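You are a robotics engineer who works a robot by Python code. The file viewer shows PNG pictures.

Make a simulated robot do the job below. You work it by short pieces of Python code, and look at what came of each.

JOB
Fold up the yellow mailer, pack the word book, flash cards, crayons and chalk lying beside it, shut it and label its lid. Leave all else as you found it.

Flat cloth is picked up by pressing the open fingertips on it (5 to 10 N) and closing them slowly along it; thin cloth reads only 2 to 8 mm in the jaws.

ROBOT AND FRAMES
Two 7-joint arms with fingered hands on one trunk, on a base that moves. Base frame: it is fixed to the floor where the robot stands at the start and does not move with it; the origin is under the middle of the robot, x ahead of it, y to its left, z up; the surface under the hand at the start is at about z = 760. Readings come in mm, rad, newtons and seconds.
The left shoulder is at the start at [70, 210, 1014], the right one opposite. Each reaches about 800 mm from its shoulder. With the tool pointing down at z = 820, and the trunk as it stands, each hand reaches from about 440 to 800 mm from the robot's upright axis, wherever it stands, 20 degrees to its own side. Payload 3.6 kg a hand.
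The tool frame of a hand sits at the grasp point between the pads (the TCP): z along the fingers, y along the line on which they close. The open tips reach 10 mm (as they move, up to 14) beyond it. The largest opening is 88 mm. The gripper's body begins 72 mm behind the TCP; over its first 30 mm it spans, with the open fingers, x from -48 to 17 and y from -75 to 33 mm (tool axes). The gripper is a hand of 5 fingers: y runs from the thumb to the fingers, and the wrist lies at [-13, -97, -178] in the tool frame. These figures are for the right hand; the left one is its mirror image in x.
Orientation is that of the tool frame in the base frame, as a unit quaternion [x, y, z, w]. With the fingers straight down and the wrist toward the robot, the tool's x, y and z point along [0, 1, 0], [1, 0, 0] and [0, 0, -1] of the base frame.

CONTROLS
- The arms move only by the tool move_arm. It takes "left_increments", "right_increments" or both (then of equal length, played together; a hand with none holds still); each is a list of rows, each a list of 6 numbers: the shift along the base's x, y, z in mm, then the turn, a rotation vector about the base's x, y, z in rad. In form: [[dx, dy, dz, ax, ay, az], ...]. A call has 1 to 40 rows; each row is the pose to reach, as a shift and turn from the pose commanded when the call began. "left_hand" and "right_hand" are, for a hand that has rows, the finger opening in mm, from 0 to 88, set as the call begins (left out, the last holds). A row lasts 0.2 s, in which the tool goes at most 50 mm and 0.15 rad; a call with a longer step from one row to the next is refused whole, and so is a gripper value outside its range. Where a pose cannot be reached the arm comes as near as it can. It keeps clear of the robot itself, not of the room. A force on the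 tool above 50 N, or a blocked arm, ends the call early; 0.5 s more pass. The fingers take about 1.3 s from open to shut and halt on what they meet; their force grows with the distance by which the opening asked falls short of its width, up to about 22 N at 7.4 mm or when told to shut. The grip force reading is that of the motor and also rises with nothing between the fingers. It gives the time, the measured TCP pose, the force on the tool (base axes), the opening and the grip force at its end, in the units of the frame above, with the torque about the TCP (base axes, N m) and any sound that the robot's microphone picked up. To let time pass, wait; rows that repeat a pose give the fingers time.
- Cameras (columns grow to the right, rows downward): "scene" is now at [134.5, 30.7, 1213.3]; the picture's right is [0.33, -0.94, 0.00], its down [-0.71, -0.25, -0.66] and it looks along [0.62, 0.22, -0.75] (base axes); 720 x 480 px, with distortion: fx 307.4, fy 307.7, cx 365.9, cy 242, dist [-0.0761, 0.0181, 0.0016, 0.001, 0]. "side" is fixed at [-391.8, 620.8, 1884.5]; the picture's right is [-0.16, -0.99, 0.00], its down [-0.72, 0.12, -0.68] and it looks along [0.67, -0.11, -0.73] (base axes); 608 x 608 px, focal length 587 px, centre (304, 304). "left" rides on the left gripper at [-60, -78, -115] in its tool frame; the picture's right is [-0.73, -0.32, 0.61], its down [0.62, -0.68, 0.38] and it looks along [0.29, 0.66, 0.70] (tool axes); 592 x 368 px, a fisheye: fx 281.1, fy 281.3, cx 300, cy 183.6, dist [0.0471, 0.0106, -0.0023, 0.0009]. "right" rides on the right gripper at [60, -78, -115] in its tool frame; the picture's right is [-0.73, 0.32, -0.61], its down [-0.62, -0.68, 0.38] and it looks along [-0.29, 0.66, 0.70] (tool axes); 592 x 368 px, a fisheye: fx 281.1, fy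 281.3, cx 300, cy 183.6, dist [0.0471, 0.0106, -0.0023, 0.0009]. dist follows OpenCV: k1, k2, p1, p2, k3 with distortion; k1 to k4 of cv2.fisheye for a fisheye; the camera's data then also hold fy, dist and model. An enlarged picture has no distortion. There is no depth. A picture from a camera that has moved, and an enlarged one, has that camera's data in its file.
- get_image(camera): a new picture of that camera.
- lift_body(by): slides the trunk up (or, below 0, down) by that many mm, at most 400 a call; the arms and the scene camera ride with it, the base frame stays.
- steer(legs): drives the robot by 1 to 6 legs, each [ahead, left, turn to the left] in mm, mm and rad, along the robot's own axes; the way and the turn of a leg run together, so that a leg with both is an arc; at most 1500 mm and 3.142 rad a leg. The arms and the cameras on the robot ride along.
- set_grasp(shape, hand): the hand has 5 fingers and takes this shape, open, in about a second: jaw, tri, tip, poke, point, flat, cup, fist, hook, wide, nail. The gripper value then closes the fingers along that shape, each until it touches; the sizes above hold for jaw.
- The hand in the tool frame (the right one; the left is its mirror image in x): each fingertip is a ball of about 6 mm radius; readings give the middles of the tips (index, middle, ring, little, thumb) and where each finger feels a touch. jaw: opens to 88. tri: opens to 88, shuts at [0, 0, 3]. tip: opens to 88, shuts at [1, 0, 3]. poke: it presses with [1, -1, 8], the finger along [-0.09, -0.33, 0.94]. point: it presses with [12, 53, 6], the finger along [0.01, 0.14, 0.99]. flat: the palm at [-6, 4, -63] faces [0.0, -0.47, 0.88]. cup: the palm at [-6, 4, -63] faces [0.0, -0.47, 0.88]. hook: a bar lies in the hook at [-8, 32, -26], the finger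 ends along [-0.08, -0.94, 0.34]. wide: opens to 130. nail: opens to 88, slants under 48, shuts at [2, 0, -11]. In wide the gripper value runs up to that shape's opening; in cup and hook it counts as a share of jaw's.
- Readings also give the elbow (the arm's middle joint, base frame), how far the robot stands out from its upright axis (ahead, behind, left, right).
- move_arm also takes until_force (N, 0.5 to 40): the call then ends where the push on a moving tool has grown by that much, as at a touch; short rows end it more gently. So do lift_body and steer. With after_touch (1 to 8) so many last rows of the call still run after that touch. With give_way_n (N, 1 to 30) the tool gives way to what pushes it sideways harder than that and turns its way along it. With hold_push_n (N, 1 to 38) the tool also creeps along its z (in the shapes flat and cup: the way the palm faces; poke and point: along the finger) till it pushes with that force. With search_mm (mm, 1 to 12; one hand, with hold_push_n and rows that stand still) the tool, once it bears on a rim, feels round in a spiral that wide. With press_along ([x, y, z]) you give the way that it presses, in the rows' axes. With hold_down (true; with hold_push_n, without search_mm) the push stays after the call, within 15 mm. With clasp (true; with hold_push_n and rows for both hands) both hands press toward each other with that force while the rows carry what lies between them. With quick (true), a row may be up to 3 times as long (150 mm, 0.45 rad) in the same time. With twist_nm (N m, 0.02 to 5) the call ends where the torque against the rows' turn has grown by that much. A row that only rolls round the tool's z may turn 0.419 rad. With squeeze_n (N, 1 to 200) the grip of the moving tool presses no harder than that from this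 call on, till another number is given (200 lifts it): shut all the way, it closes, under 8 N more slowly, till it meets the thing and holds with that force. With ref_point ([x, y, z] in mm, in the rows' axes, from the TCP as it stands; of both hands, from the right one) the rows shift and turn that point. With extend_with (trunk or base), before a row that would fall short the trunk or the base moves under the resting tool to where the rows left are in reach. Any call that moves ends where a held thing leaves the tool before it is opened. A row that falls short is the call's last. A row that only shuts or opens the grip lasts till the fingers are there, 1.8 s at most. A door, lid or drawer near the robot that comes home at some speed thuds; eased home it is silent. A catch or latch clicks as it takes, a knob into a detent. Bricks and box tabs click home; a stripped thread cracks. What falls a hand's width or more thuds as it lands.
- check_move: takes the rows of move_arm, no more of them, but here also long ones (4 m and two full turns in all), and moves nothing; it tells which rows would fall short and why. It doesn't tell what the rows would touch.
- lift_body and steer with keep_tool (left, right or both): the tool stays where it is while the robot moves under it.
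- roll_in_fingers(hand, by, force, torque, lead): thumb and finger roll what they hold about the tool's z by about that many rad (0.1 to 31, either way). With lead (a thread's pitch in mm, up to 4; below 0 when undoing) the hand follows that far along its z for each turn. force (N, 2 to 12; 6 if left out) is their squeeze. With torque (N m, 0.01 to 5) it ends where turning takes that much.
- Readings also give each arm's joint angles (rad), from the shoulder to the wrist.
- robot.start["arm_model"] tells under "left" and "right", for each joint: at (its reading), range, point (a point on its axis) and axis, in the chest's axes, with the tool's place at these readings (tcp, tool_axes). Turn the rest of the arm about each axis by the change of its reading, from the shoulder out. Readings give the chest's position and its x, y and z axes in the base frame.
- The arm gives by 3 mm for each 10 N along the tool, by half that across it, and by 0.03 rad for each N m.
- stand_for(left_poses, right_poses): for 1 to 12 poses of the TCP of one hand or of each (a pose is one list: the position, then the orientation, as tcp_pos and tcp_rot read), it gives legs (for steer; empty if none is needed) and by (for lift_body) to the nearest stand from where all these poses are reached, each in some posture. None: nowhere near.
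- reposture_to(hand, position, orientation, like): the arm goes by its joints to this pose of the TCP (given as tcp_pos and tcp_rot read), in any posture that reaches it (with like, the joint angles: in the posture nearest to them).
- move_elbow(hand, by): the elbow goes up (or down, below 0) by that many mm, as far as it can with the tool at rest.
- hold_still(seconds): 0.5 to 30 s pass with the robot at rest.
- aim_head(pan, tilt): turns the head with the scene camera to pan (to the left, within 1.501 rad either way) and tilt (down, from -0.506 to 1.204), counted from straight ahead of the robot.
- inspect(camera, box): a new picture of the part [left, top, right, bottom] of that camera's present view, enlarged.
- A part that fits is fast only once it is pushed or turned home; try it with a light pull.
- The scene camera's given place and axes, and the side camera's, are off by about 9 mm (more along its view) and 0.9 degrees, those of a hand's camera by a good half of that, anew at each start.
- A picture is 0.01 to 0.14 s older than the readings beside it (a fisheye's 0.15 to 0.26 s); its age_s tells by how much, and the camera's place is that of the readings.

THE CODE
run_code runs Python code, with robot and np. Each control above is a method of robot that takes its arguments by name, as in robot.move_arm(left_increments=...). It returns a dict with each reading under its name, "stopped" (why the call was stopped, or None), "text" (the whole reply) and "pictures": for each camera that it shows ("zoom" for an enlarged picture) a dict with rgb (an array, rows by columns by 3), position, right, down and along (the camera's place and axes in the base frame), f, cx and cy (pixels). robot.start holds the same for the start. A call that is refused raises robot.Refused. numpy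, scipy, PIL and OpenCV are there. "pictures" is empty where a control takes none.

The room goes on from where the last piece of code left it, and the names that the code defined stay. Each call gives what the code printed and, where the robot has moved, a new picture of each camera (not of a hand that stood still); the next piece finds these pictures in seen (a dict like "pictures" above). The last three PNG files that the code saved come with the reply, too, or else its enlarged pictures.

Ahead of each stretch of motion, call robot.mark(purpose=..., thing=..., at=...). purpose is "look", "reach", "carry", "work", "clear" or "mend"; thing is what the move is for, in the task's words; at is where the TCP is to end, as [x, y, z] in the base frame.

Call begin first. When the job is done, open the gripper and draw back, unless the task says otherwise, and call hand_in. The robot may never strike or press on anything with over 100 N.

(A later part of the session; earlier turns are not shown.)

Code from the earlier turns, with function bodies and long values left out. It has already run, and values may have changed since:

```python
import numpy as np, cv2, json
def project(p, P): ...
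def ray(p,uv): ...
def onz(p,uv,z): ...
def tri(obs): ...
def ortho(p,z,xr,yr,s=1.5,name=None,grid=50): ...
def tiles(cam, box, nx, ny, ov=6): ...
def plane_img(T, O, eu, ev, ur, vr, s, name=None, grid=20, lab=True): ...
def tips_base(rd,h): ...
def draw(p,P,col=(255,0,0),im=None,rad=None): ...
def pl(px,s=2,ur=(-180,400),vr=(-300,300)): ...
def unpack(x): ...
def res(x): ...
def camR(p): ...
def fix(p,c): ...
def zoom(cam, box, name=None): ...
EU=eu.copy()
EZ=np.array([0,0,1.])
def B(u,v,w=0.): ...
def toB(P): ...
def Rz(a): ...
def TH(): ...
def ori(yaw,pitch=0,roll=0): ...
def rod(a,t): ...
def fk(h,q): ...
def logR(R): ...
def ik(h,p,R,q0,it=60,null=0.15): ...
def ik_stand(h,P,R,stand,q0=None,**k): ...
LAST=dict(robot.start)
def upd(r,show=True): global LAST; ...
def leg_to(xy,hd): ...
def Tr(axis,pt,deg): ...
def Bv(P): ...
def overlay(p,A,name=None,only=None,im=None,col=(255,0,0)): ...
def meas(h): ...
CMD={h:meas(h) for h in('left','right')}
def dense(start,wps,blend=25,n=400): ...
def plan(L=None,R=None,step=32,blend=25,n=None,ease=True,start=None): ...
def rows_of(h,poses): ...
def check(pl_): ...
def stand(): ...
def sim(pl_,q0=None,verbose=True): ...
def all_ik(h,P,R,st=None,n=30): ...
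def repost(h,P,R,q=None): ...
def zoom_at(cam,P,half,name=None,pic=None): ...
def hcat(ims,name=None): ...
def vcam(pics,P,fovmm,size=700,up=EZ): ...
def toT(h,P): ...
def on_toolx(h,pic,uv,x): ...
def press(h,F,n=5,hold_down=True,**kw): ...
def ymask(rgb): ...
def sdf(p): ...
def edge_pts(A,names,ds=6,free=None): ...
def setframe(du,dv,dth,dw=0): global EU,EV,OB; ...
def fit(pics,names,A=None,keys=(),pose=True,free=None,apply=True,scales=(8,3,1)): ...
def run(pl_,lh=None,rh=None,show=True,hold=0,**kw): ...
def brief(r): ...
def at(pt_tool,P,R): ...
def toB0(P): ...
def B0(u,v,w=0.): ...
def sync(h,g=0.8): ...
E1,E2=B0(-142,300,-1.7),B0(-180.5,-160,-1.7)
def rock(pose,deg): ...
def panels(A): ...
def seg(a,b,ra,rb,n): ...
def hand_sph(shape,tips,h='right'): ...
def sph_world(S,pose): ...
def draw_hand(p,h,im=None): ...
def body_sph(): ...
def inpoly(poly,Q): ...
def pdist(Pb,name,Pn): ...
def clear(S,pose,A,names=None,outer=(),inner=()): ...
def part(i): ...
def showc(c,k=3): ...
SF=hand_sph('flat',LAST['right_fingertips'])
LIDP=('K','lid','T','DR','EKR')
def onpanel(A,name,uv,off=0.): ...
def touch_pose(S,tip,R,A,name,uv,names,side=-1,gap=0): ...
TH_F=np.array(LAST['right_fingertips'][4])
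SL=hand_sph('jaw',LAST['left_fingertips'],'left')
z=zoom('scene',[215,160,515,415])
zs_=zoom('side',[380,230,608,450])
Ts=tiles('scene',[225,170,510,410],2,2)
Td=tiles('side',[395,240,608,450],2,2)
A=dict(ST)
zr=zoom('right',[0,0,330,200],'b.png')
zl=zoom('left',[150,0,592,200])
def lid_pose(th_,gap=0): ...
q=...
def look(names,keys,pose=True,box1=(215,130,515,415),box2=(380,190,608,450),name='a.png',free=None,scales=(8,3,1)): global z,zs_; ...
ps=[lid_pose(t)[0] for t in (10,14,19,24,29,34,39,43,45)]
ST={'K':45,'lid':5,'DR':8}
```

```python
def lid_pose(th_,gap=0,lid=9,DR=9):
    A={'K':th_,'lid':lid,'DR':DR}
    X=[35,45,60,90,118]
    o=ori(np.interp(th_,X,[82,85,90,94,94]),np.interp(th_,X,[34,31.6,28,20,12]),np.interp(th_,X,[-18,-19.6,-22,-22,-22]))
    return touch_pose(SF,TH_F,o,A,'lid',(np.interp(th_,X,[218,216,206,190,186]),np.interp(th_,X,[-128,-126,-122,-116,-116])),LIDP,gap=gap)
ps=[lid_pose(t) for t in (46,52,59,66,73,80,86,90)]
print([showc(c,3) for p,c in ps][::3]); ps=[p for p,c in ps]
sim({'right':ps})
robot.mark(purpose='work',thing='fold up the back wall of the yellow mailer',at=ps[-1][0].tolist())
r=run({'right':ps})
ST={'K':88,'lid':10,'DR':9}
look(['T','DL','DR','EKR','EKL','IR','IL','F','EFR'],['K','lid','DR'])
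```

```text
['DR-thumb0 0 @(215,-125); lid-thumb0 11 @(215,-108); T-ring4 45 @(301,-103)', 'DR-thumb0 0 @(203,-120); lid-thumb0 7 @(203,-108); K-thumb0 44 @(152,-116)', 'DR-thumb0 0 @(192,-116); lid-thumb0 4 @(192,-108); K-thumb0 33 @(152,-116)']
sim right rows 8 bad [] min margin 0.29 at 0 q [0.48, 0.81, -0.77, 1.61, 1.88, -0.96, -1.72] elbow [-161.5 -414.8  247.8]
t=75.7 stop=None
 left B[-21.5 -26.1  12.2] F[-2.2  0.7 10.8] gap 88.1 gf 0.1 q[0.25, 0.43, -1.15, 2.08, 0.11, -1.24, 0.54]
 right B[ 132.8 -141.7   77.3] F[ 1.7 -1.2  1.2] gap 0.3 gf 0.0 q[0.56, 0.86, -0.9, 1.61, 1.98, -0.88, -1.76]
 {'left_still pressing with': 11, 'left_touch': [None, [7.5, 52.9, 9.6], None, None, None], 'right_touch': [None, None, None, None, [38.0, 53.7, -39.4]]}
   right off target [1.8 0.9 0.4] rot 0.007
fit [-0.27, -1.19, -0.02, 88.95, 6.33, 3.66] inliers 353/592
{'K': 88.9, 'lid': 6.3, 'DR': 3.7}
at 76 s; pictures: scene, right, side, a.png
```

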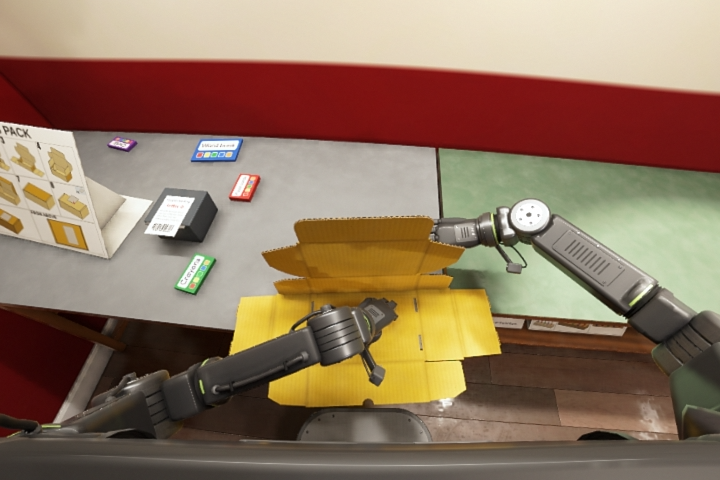

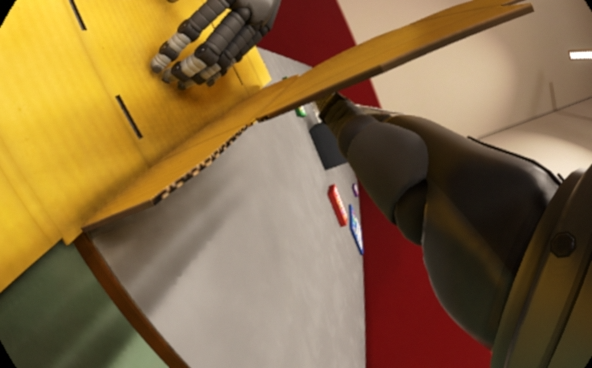

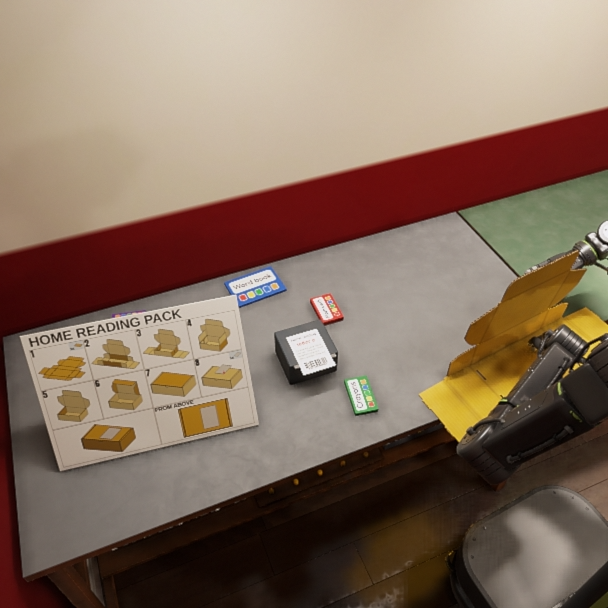

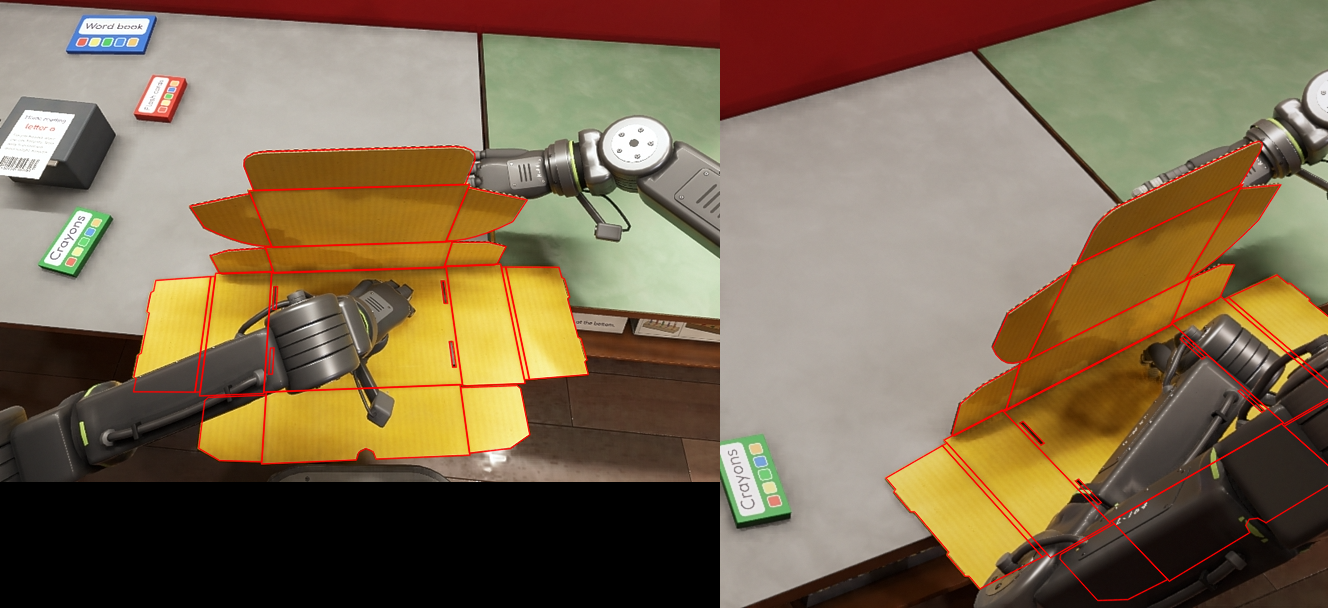

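```python
ps=[lid_pose(t,lid=7,DR=4)[0] for t in (96,101,105,108,109)]
print(showc(clear(hand_sph('jaw',LAST['left_fingertips'],'left'),meas('left'),{'K':109,'lid':7},('K','lid','T'),inner=LIDP)))
robot.mark(purpose='work',thing='crease the back wall past upright',at=ps[-1][0].tolist())
r=run({'right':ps})
ST={'K':107,'lid':7,'DR':4}
look(['T','DL','DR','EKR','EKL','IR','IL','EFR'],['K','lid','DR'],pose=False,name='b.png')
ps=[lid_pose(t,lid=3,DR=2)[0] for t in (104,95,86,78,73)]
robot.mark(purpose='clear',thing='back wall of the yellow mailer',at=ps[-1][0].tolist())
r=run({'right':ps})
ST={'K':85,'lid':2,'DR':1}
look(['T','DL','DR','EKR','EKL','IR','IL','EFR'],['K','lid','DR'],pose=False,scales=(20,8,3,1))
```

```text
T-wrist 14 @(319,47); K-little3 15 @(141,-28); lid-little2 16 @(152,-25)
t=77.0 stop=None
 left B[-20.9 -25.   12.2] F[-0.6  1.6  9.9] gap 88.0 gf 0.1 q[0.26, 0.43, -1.15, 2.08, 0.11, -1.24, 0.54]
 right B[  94.7 -147.6   73.9] F[ 2.  -0.4  0.7] gap 0.3 gf 0.1 q[0.51, 0.98, -0.94, 1.81, 1.83, -0.76, -1.6]
 {'left_still pressing with': 11, 'left_touch': [None, [7.6, 52.1, 8.9], None, None, None], 'right_touch': [None, None, None, None, [33.9, 53.1, -41.0]]}
   right off target [-1.3 -0.1  2. ] rot 0.006
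fit [105.37, 5.29, 3.34] inliers 269/516
{'K': 105.4, 'lid': 5.3, 'DR': 3.3}
t=78.6 stop=None
 left B[-21.  -24.9  12.2] F[-1.1  1.  11. ] gap 88.1 gf 0.1 q[0.25, 0.43, -1.15, 2.08, 0.11, -1.24, 0.54]
 right B[ 170.2 -144.2   77.5] F[0.7 0.2 0.3] gap 0.3 gf 0.0 q[0.62, 0.75, -0.86, 1.4, 2.06, -0.99, -1.87]
 {'left_still pressing with': 11, 'left_touch': [None, [7.8, 53.2, 8.7], None, None, None], 'right_touch': [None, None, None, None, [37.8, 54.9, -39.8]]}
   right off target [-0.5 -0.5  0.6] rot 0.005
fit [71.81, 3.19, 4.24] inliers 288/516
{'K': 71.8, 'lid': 3.2, 'DR': 4.2}
at 79 s; pictures: scene, right, side, b.png, a.png
```

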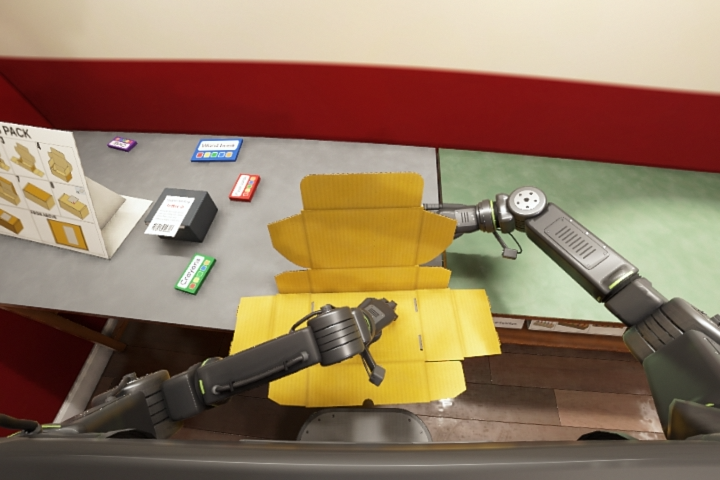

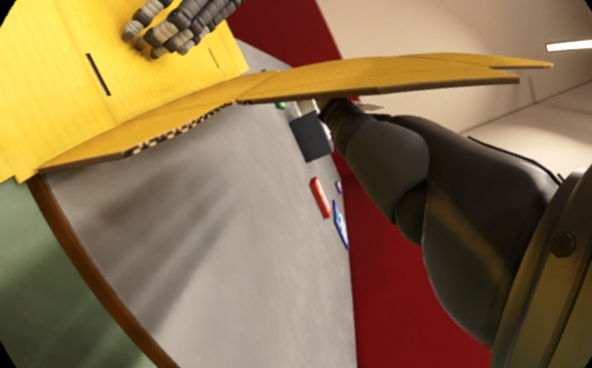

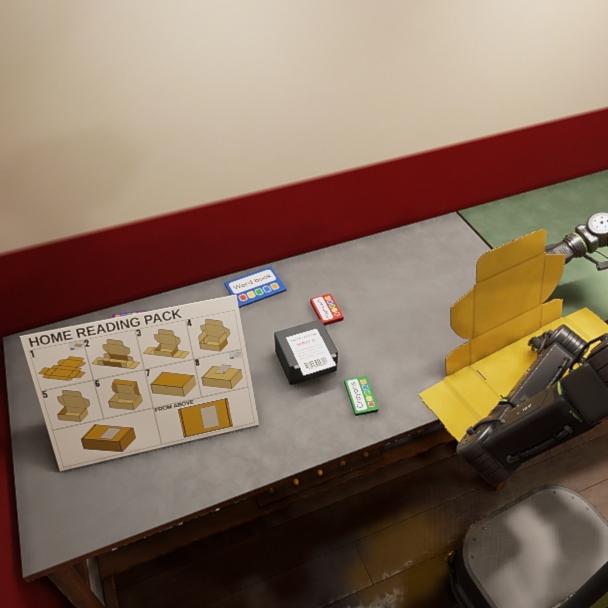

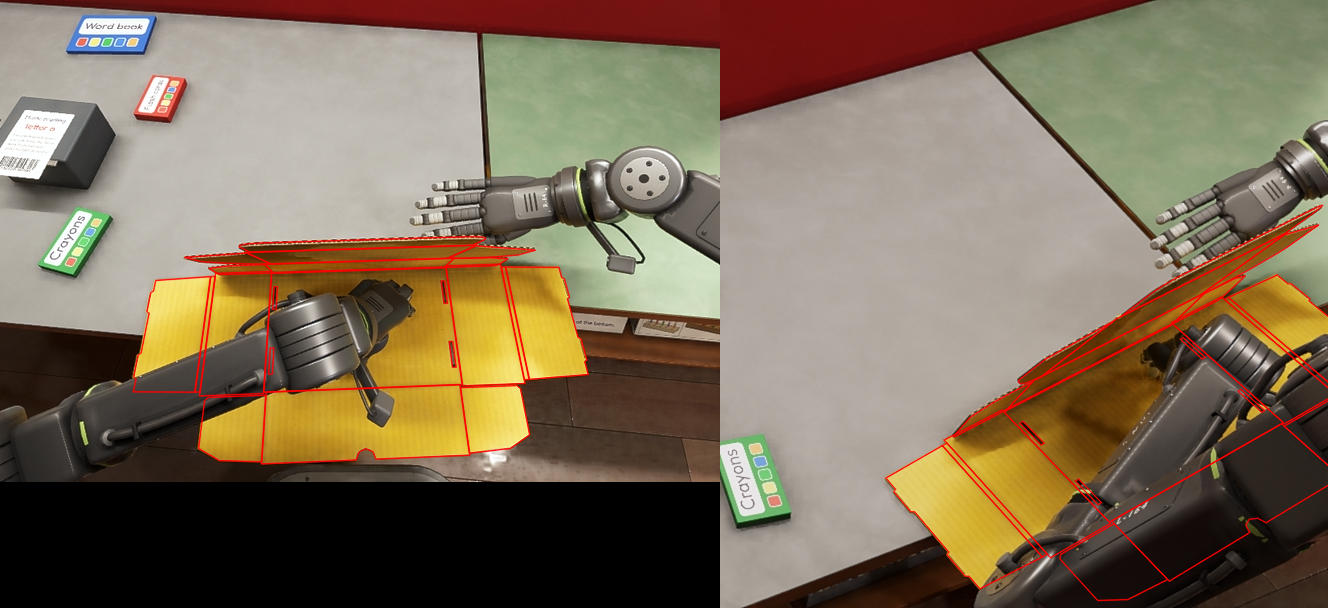

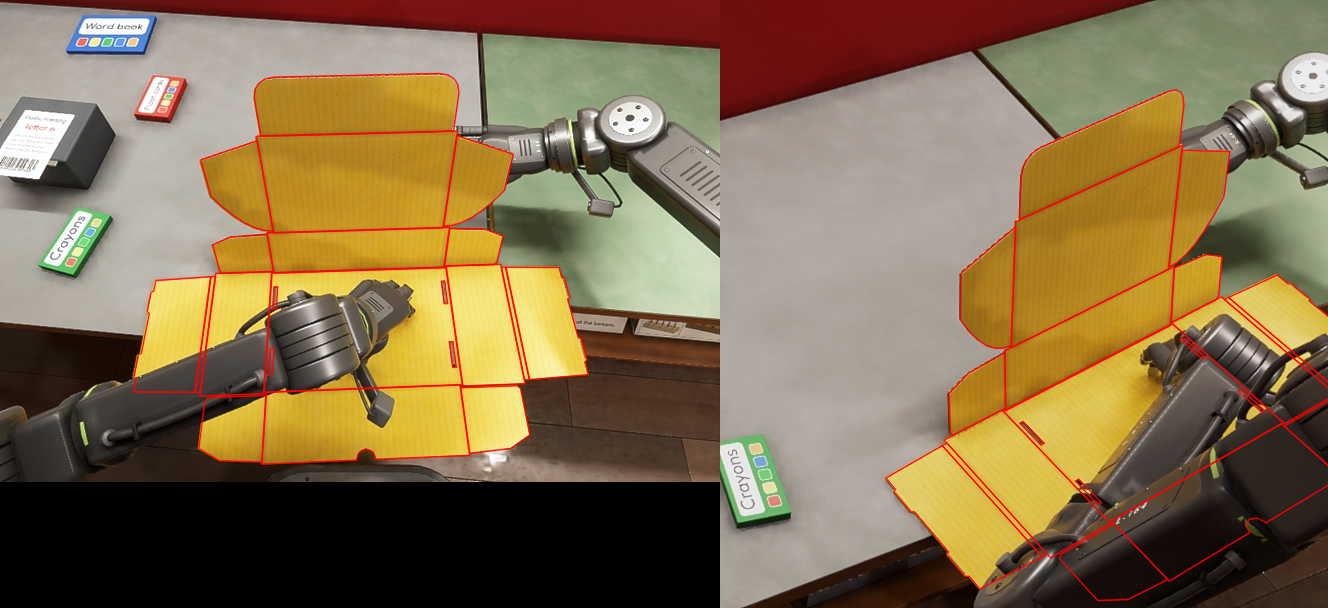

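```python
def lid_pose2(th_,gap=0,lid=5,r_=232,v_=-35):
    A={'K':th_,'lid':lid}
    X=[50,60,90,120,155]
    o=ori(np.interp(th_,X,[90,92,96,92,84]),np.interp(th_,X,[26,25,18,12,8]),np.interp(th_,X,[-34,-32,-22,-10,8]))
    return touch_pose(SF,TH_F,o,A,'lid',(r_,v_),LIDP,gap=gap)
SF=hand_sph('flat',LAST['right_fingertips']); TH_F=np.array(LAST['right_fingertips'][4]); print(LAST['right_fingertips'])
q=np.array(LAST['right_joint angles'])
for th_ in (50,60,75,90,105,120,135,150,158):
    ps,c=lid_pose2(th_)
    q,ep,er,mg,pts=ik_stand('right',*ps,stand(),q,it=40,null=0.05)
    W=toB(sph_world(SF,ps))
    print(th_,toB(ps[0]),showc(c,4),'| low %.0f'%(W[:,2]-SF[:,3]).min(),'| ik',round(ep,1),round(mg,2),np.round(q,1).tolist())
RL=ori(-45,1)
print([showc(clear(SL,(B(35,240,9),RL),{'K':t,'lid':5},('K','lid','T','EKL','DL')),1) for t in (60,90,120,150)])
```

```text
[[8.7, 76.1, -15.7], [-8.6, 89.6, -17.0], [-28.8, 82.1, -20.0], [-47.2, 63.4, -29.6], [31.3, 48.9, -40.1]]
50 [272.6 -61.4  61.9] DR-neck 0 @(271,-173); lid-flange 36 @(284,-108); T-flange 42 @(301,-103); EKR-camera 52 @(146,-162) | low 67 | ik 0.0 0.41 [0.8, 0.3, -0.7, 0.9, 1.9, -1.0, -2.2]
60 [236.5 -60.4  91. ] DR-neck 0 @(271,-173); lid-thumb6 24 @(249,-107); T-flange 37 @(301,-103); EKR-camera 57 @(146,-162) | low 102 | ik 0.0 0.44 [0.7, 0.4, -0.8, 1.2, 1.8, -1.0, -1.9]
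75 [176.6 -62.  113.9] DR-flange 0 @(277,-156); lid-thumb0 4 @(232,-35); T-palm3 31 @(301,-103); K-thumb0 74 @(152,-35) | low 140 | ik 0.0 0.51 [0.6, 0.6, -0.8, 1.6, 1.7, -0.9, -1.6]
90 [153.1 -63.8 119.5] DR-camera 0 @(257,-173); lid-thumb0 24 @(232,-35); T-thumb6 55 @(301,-103); K-thumb0 79 @(152,-35) | low 146 | ik 0.0 0.49 [0.7, 0.7, -0.9, 1.7, 1.7, -0.9, -1.4]
105 [104.8 -68.7 117. ] DR-camera 0 @(271,-173); lid-thumb0 23 @(232,-35); T-thumb5 58 @(301,-91); K-index6 73 @(152,-1) | low 142 | ik 0.0 0.55 [0.7, 0.8, -1.0, 1.9, 1.6, -0.9, -1.2]
120 [ 40.  -73.1  91.4] lid-thumb0 0 @(232,-35); DR-camera 4 @(271,-173); T-thumb5 50 @(301,-90); K-index6 52 @(152,-2) | low 115 | ik 0.0 0.48 [0.6, 0.9, -1.1, 2.0, 1.5, -0.8, -0.9]
135 [ -0.9 -76.8  63.2] lid-thumb0 0 @(232,-35); DR-thumb5 18 @(240,-108); K-middle6 40 @(152,8); T-thumb5 53 @(301,-90) | low 86 | ik 0.0 0.44 [0.5, 0.9, -1.1, 2.1, 1.4, -0.8, -0.8]
150 [-31.  -79.5  36.9] lid-index6 0 @(202,-6); K-ring6 23 @(152,-4); DR-thumb5 28 @(236,-108); EKR-palm11 59 @(150,-116) | low 58 | ik 0.0 0.45 [0.5, 0.9, -1.2, 2.1, 1.4, -0.8, -0.7]
158 [-43.4 -80.2  22.3] lid-index6 0 @(204,-7); K-ring6 17 @(152,-6); DR-thumb5 33 @(233,-108); EKR-palm11 52 @(150,-116) | low 43 | ik 0.0 0.47 [0.5, 0.9, -1.2, 2.0, 1.4, -0.8, -0.7]
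['EKL-index6 12 @(84,187)', 'EKL-index5 10 @(95,187)', 'EKL-index5 7 @(98,187)', 'EKL-index6 7 @(89,187)']
at 79 s; pictures: none, as the robot has not moved
```

```python
def lid_pose2(th_,gap=0,lid=5,r_=222):
    A={'K':th_,'lid':lid}
    X=[50,60,90,120,155]
    o=ori(np.interp(th_,X,[95,97,100,95,84]),np.interp(th_,X,[27,26,20,13,8]),np.interp(th_,X,[-24,-24,-20,-12,2]))
    return touch_pose(SF,TH_F,o,A,'lid',(r_,np.interp(th_,X,[-92,-85,-66,-50,-35])),LIDP,gap=gap)
q=np.array(LAST['right_joint angles'])
for th_ in (50,60,75,90,105,120,135,150,158):
    ps,c=lid_pose2(th_)
    q,ep,er,mg,pts=ik_stand('right',*ps,stand(),q,it=40,null=0.05)
    W=toB(sph_world(SF,ps))
    print(th_,toB(ps[0]),showc(c,3),'| low %.0f'%(W[:,2]-SF[:,3]).min(),'| ik',round(ep,1),round(mg,2),np.round(q,1).tolist())
# the left hand's true command lies about 3 mm under its reading
p,R=meas('left'); CMD['left']=(p-EZ*3,R)
robot.mark(purpose='reach',thing='left wing of the yellow mailer, to hold it down',at=B(34,242,10).tolist())
pl_=plan(L=[(B(-22,-20,32),ori(-43,-3)),(B(-5,190,45),RL),(B(34,242,32),RL),(B(34,242,15),RL)],R=[lid_pose(60,lid=2,DR=1)[0],lid_pose2(52,lid=1)[0]],blend=15)
print([showc(clear(SL,p,{'K':72,'lid':3},('K','lid','T','EKL','DL')),1) for p in pl_['left']][::2])
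sim(pl_)
r=run(pl_,lh=66)
sync('left'); sync('right',0.6)
ST={'K':60,'lid':1,'DR':1}
look(['T','DL','DR','EKR','EKL','IR','F','EFL','EFR'],['K','lid','DR'],scales=(20,8,3,1))
print(toB(tips_base(LAST,'left')))
```

```text
50 [ 225.7 -112.7   69.8] lid-thumb0 0 @(222,-92); DR-thumb5 1 @(232,-149); T-palm10 34 @(301,-103) | low 89 | ik 0.0 0.25 [0.8, 0.5, -0.8, 1.0, 2.1, -1.2, -2.1]
60 [ 205.8 -104.8   85. ] lid-thumb0 0 @(222,-85); DR-thumb2 2 @(225,-108); T-palm5 42 @(301,-103) | low 106 | ik 0.0 0.29 [0.7, 0.6, -0.9, 1.2, 2.0, -1.1, -2.0]
75 [169.6 -97.1  99.6] lid-thumb0 0 @(222,-75); DR-thumb3 4 @(227,-110); T-palm1 51 @(301,-103) | low 130 | ik 0.0 0.37 [0.7, 0.7, -0.9, 1.4, 2.0, -1.0, -1.8]
90 [131.  -89.4 104.7] lid-thumb0 0 @(222,-66); DR-thumb3 8 @(227,-108); T-palm1 58 @(301,-103) | low 134 | ik 0.0 0.44 [0.7, 0.8, -0.9, 1.6, 1.9, -1.0, -1.6]
105 [ 89.1 -87.4  98.9] lid-thumb0 0 @(222,-58); DR-thumb4 9 @(229,-108); K-index6 53 @(152,-22) | low 126 | ik 0.0 0.55 [0.6, 0.9, -1.0, 1.8, 1.8, -0.9, -1.4]
120 [ 49.2 -84.9  84. ] lid-thumb0 0 @(222,-50); DR-camera 11 @(271,-173); K-index6 44 @(152,-16) | low 108 | ik 0.0 0.54 [0.6, 0.9, -1.1, 2.0, 1.6, -0.8, -1.1]
135 [ 11.  -83.9  58.6] lid-thumb0 0 @(222,-44); DR-camera 13 @(271,-173); K-middle6 34 @(152,1) | low 81 | ik 0.0 0.47 [0.6, 0.9, -1.2, 2.0, 1.4, -0.7, -0.9]
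150 [-18.2 -81.7  32.9] lid-index6 0 @(191,-8); K-ring6 22 @(152,-6); DR-thumb5 24 @(228,-108) | low 54 | ik 0.0 0.46 [0.5, 0.9, -1.2, 2.1, 1.3, -0.7, -0.7]
158 [-29.6 -80.7  19.6] lid-index6 0 @(192,-7); K-ring6 16 @(152,-6); DR-thumb5 31 @(226,-108) | low 40 | ik 0.0 0.47 [0.5, 0.9, -1.2, 2.0, 1.3, -0.7, -0.7]
['K-little6 41 @(101,-29)', 'K-little6 42 @(114,20)', 'K-little6 39 @(120,81)', 'EKL-little6 36 @(126,141)', 'EKL-little6 23 @(130,187)', 'EKL-index6 17 @(96,187)']
sim left rows 12 bad [] min margin 0.14 at 0 q [0.46, 1.3, -1.24, 2.07, 0.71, -0.42, 0.3] elbow [-195.1  504.6  346.5]
sim right rows 12 bad [] min margin 0.25 at 11 q [0.77, 0.49, -0.84, 0.99, 2.04, -1.17, -2.05] elbow [ -73.3 -333.2  249.2]
t=82.4 stop=None
 left B[ 36.1 241.1  13.9] F[-0.1  0.3  0.2] gap 68.4 gf 0.0 q[0.21, 1.25, -0.94, 2.08, 0.76, -0.51, 0.2]
 right B[ 223.2 -112.1   71.9] F[-0.3  0.1 -0.8] gap 0.3 gf 0.0 q[0.76, 0.51, -0.86, 1.03, 2.06, -1.15, -2.04]
   left off target [ 2.1 -0.9 -1.1] rot 0.022
   right off target [-2.5 -1.   2. ] rot 0.007
fit [-26.27, 8.95, -6.58, 43.73, -0.46, 5.66] inliers 209/542
{'K': 43.7, 'lid': -0.5, 'DR': 5.7}
[[ 61.7 210.9   9.8]
 [ 71.3 220.6   9.6]
 [ 80.2 232.   13.9]
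 [ 86.6 242.5  25. ]
 [  3.7 262.3  11. ]]
at 82 s; pictures: scene, right, left, side, a.png
```

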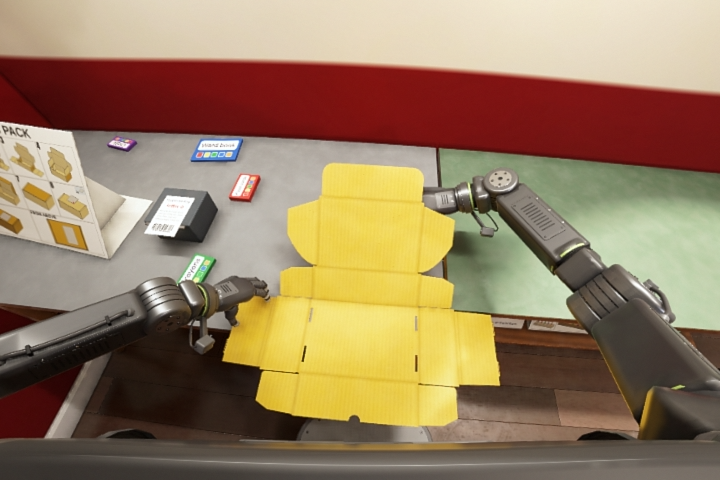

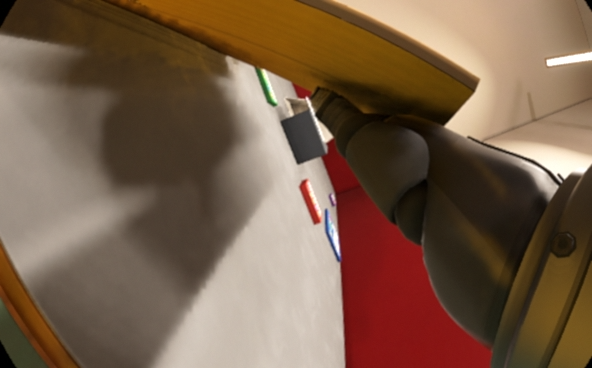

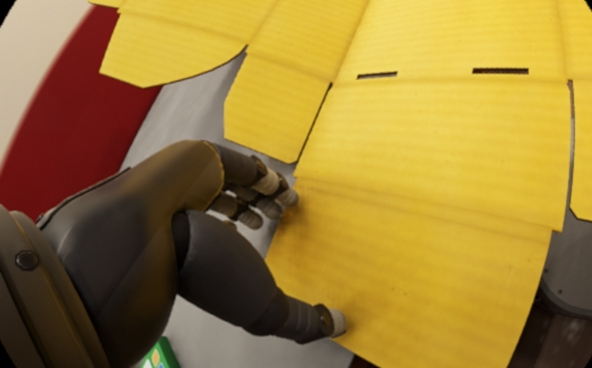

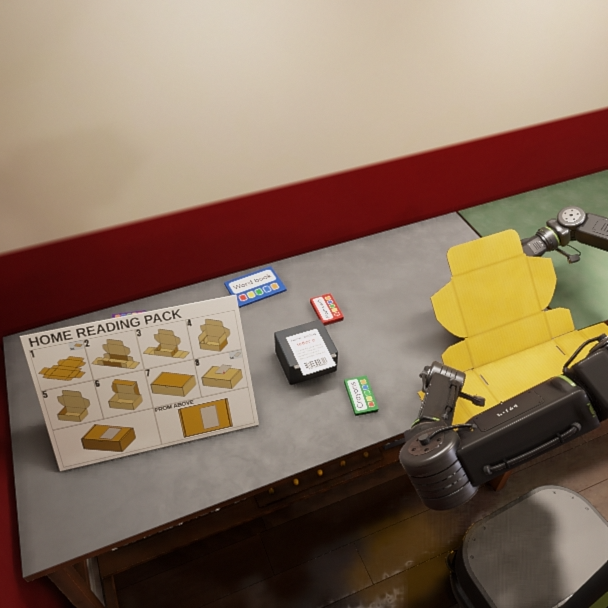

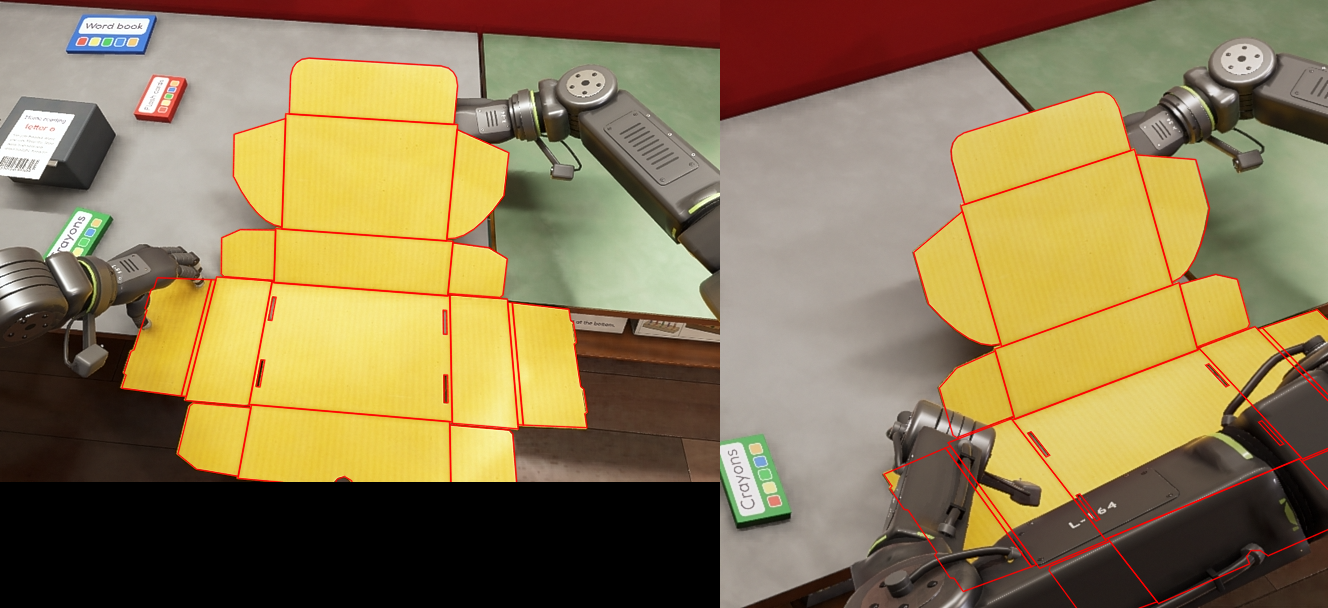

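```python
print('edge in blank frame',toB(E1),toB(E2),'robot',toB(np.array(LAST['chest position'])))
zs2=zoom('side',[400,330,608,608])
ax=np.array(LAST['chest position']); hd=stand()[1]; fw=np.array([np.cos(hd),np.sin(hd),0]); lf=np.array([-np.sin(hd),np.cos(hd),0])
zl=zoom('left',[440,60,592,368])
pts=np.array([[*(ax+fw*a+lf*b)[:2],zz] for a in(115,) for b in(-100,0,100) for zz in(866,954)])
hcat([draw(zs2,pts),draw(zl,pts)],'a.png')
for th_ in(120,135,150,158):
    T_=Bv(panels({'K':th_,'lid':6})['T'][0][6:8]); print(th_,(T_-ax)@fw,T_[:,2])
```

```text
edge in blank frame [ -8.4 292.7  -1.7] [ -10.5 -168.9   -1.7] robot [-308.6  -30.2  440.2]
120 [226.2 213.7] [1003.2 1003.2]
135 [169.5 157. ] [951.7 951.7]
150 [128.  115.5] [887.4 887.4]
158 [113.1 100.6] [849.2 849.2]
at 82 s; pictures: a.png
```

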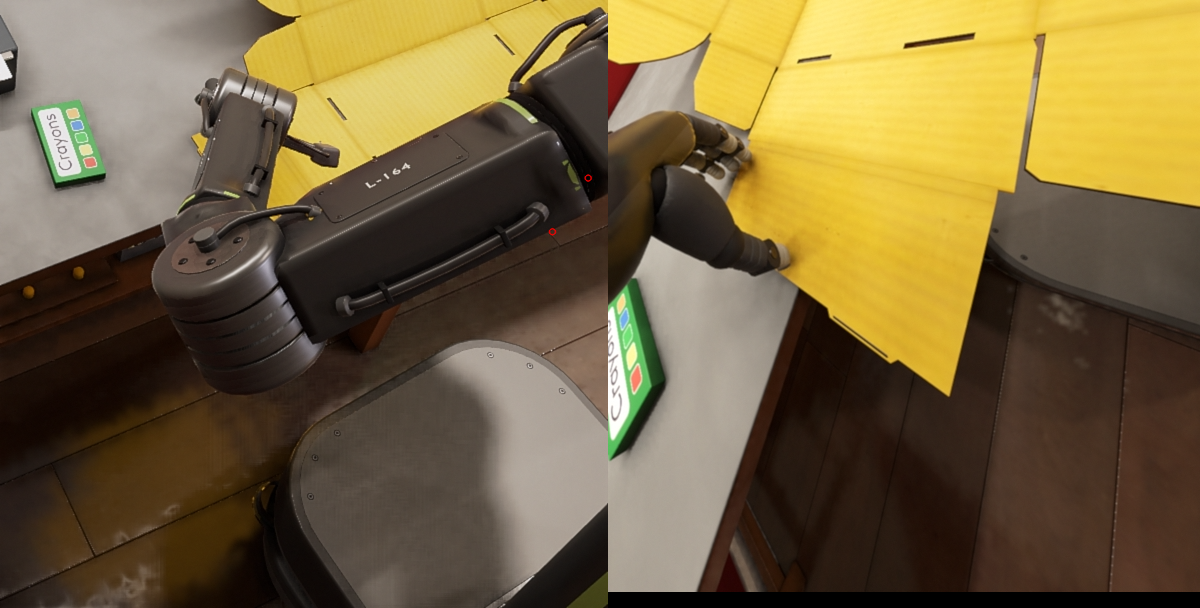

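```python
robot.mark(purpose='work',thing='hold down the left wing of the yellow mailer',at=B(28,235,10).tolist())
p,R=CMD['left']
r=run(plan(L=[(p-EU*7-EZ*1,R)],n=2),show=False)
r=press('left',22,n=7); print(toB(tips_base(LAST,'left')))
ps=[lid_pose2(t,lid=min(5,(t-44)/8))[0] for t in (48,54,61,69,77,85,93,100,106,110)]
print(toB(CMD['right'][0]),toB(ps[0][0]),np.linalg.norm(logR(ps[0][1]@CMD['right'][1].T)))
sim({'right':ps})
robot.mark(purpose='work',thing='crease the back wall deeply',at=lid_pose2(155)[0][0].tolist())
r=run({'right':ps})
ST={'K':108,'lid':6,'DR':3}
look(['T','DL','DR','EKR','EKL','IR','F','EFL','EFR'],['K','lid'],box1=(205,170,535,440))
```

```text
t=85.2 stop=None
 left B[ 27.1 236.7   9.3] F[ 0.4 -0.6 21.3] gap 65.3 gf 0.7 q[0.18, 1.25, -0.94, 2.08, 0.73, -0.49, 0.22]
 right B[262.3 -91.4  71. ] F[-0.3 -0.7 -0.7] gap 0.3 gf 0.0 q[0.76, 0.51, -0.86, 1.01, 2.06, -1.15, -2.04]
 {'left_mean force': [-0.19, 0.65, 17.91], 'left_still pressing with': 22, 'left_touch': [[-8.0, 41.4, 8.7], [8.3, 38.7, 8.9], None, None, [-2.9, -46.2, 8.7]], 'right_mean force': [0.12, -0.07, -0.12]}
[[ 53.7 209.1   6.3]
 [ 62.8 221.9   7.7]
 [ 72.  230.9   9.7]
 [ 79.5 241.7  21.2]
 [ -5.4 262.    6.9]]
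[262.6 -91.2  71.1] [ 234.  -112.7   61.9] 0.11866890042432407
sim right rows 10 bad [] min margin 0.42 at 0 q [0.44, 0.94, -0.92, 2.07, 1.48, -0.76, -1.07] elbow [-107.4 -462.7  264.6]
t=88.6 stop=None
 left B[ 27.  236.5   9.2] F[ 1.3  0.6 20.4] gap 63.2 gf 0.7 q[0.18, 1.25, -0.94, 2.07, 0.73, -0.48, 0.2]
 right B[ 78.1 -87.5  96. ] F[ 1.2 -0.1  1.1] gap 0.3 gf 0.1 q[0.58, 0.99, -1.1, 2.07, 1.54, -0.65, -1.08]
 {'left_still pressing with': 22, 'left_touch': [[-8.7, 42.0, 9.4], [6.9, 38.0, 8.7], None, None, [-2.2, -46.3, 7.2]], 'right_touch': [None, None, None, None, [39.5, 51.3, -38.2]]}
   right off target [ 2.6 -0.9  1. ] rot 0.008
fit [-2.96, -0.2, -0.58, 107.05, 6.9] inliers 230/542
{'K': 107.0, 'lid': 6.9, 'DR': 3}
at 89 s; pictures: scene, right, left, side, a.png
```

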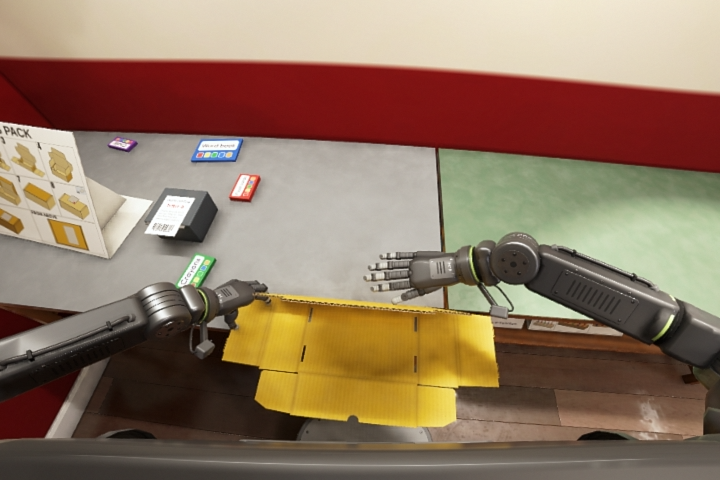

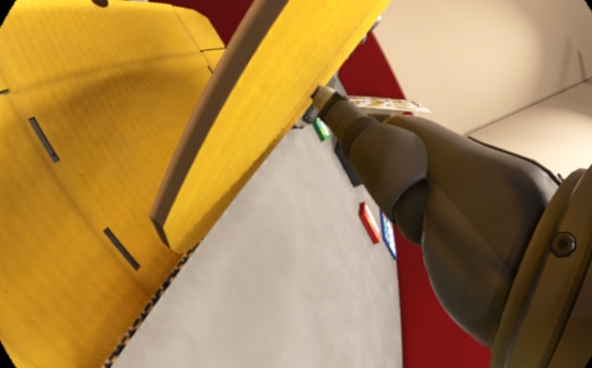

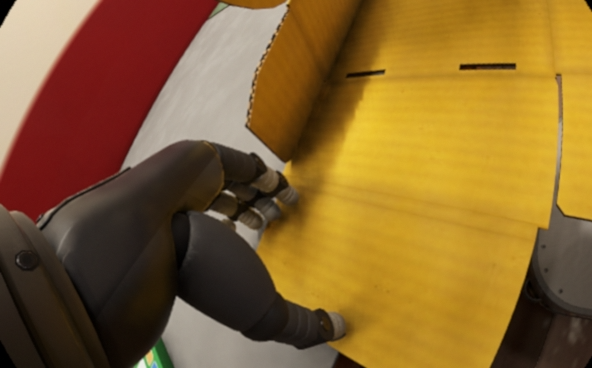

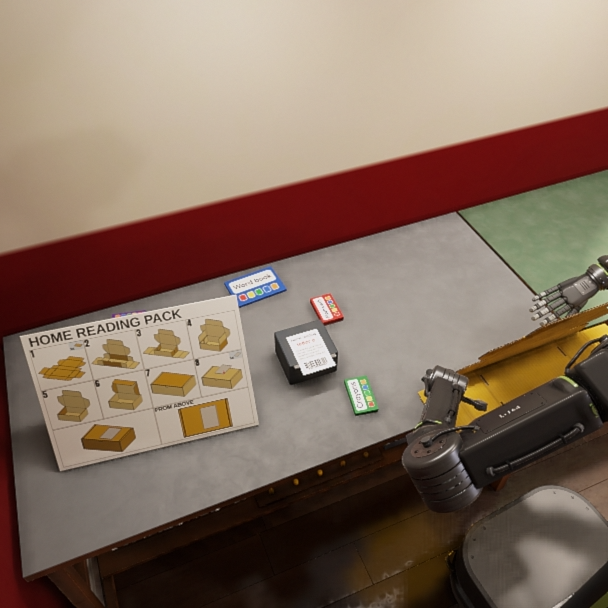

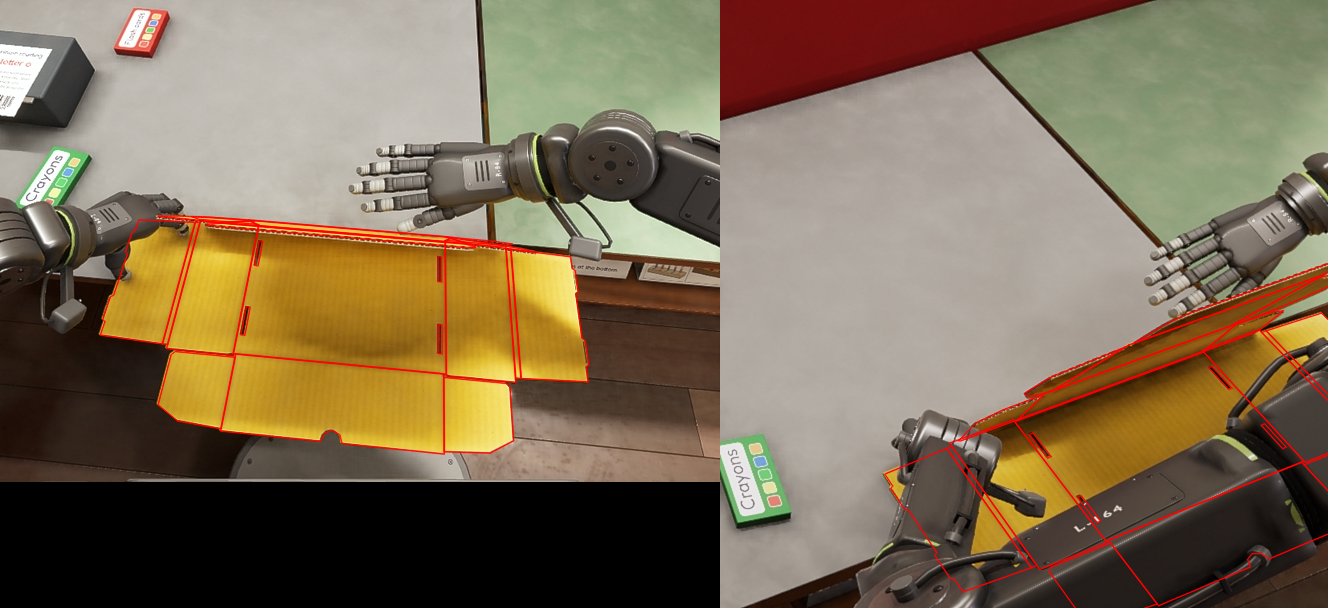

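```python
ps=[lid_pose2(t,lid=7,r_=np.interp(t,[110,157],[222,205]))[0] for t in (114,121,128,135,142,148,153,157,158)]
sim({'right':ps})
r=run({'right':ps},hold=3)
ST={'K':155,'lid':7,'DR':3}
look(['T','DL','DR','EKR','EKL','IR'],['K','lid'],pose=False,box1=(170,230,560,480))
```

```text
sim right rows 9 bad [] min margin 0.34 at 3 q [0.34, 0.93, -1.16, 2.13, 0.99, -0.66, -0.41] elbow [-122.7 -462.3  249.1]
t=91.5 stop=None
 left B[ 28.6 235.7   9.8] F[ 0.3  1.1 22.6] gap 63.2 gf 0.4 q[0.18, 1.25, -0.94, 2.07, 0.73, -0.48, 0.2]
 right B[-12.5 -81.1  16.6] F[ 3.3 -1.6  8.2] gap 80.6 gf 0.1 q[0.33, 0.95, -1.16, 2.13, 1.02, -0.61, -0.44]
 {'left_mean force': [-0.12, 1.93, 22.82], 'left_still pressing with': 22, 'left_touch': [[-9.4, 41.3, 9.0], [7.2, 37.5, 8.8], None, None, [-1.9, -45.2, 7.9]], 'right_mean force': [3.76, -3.45, 10.28], 'right_touch': [[10.7, 81.7, -21.7], [-8.1, 91.8, -15.7], None, None, None]}
   right off target [ 1.7 -0.4  2.6] rot 0.031
fit [168.25, -16.71] inliers 36/390
{'K': 168.2, 'lid': -16.7, 'DR': 3}
at 92 s; pictures: scene, right, side, a.png
```

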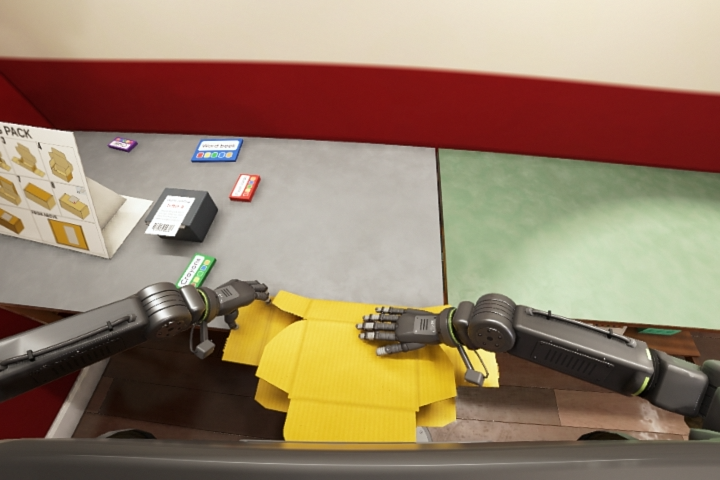

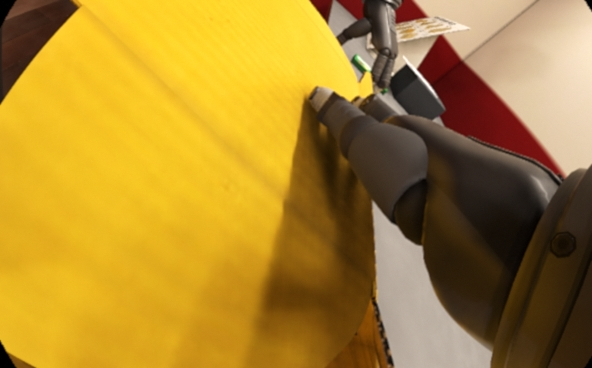

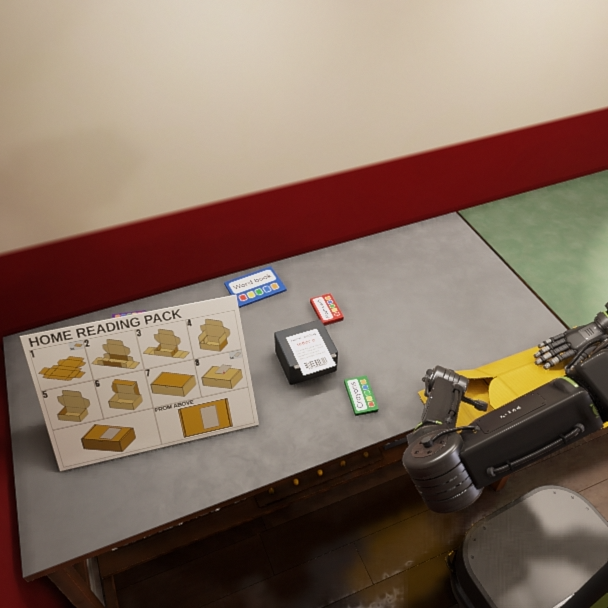

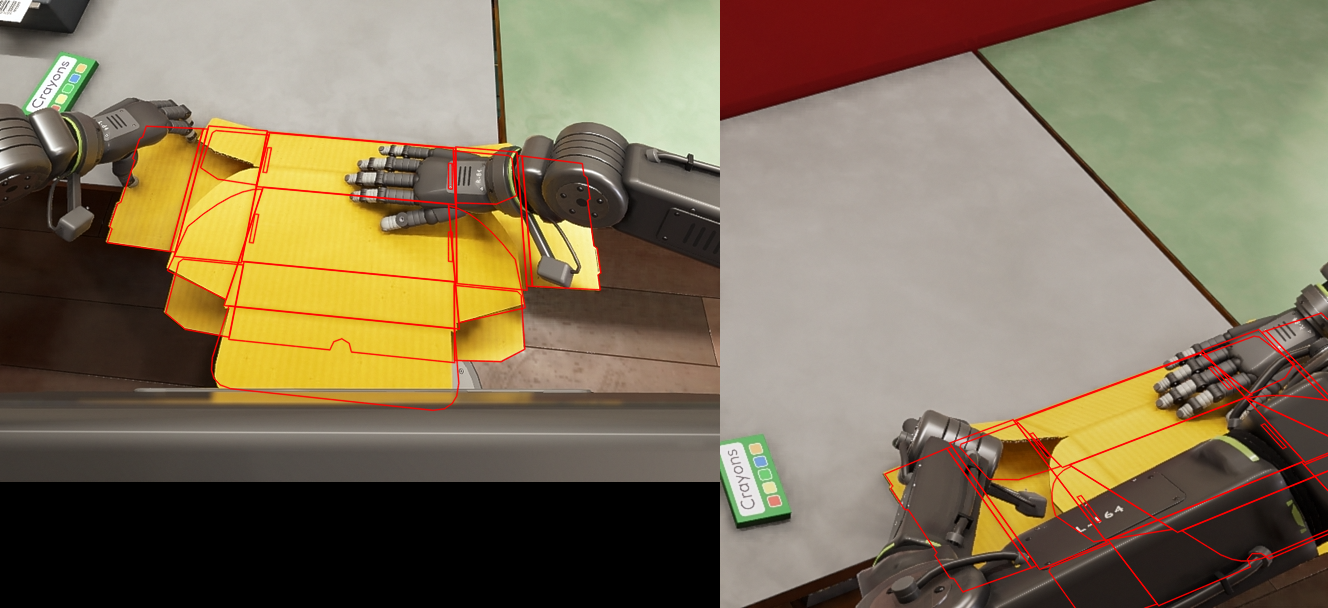

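```python
a=zoom('scene',[235,270,345,350],'a.png')
b=zoom('left',[150,0,450,260],'b.png')
c=zoom('right',[280,60,480,368],'c.png')
```

```text
at 93 s; pictures: a.png, b.png, c.png
```

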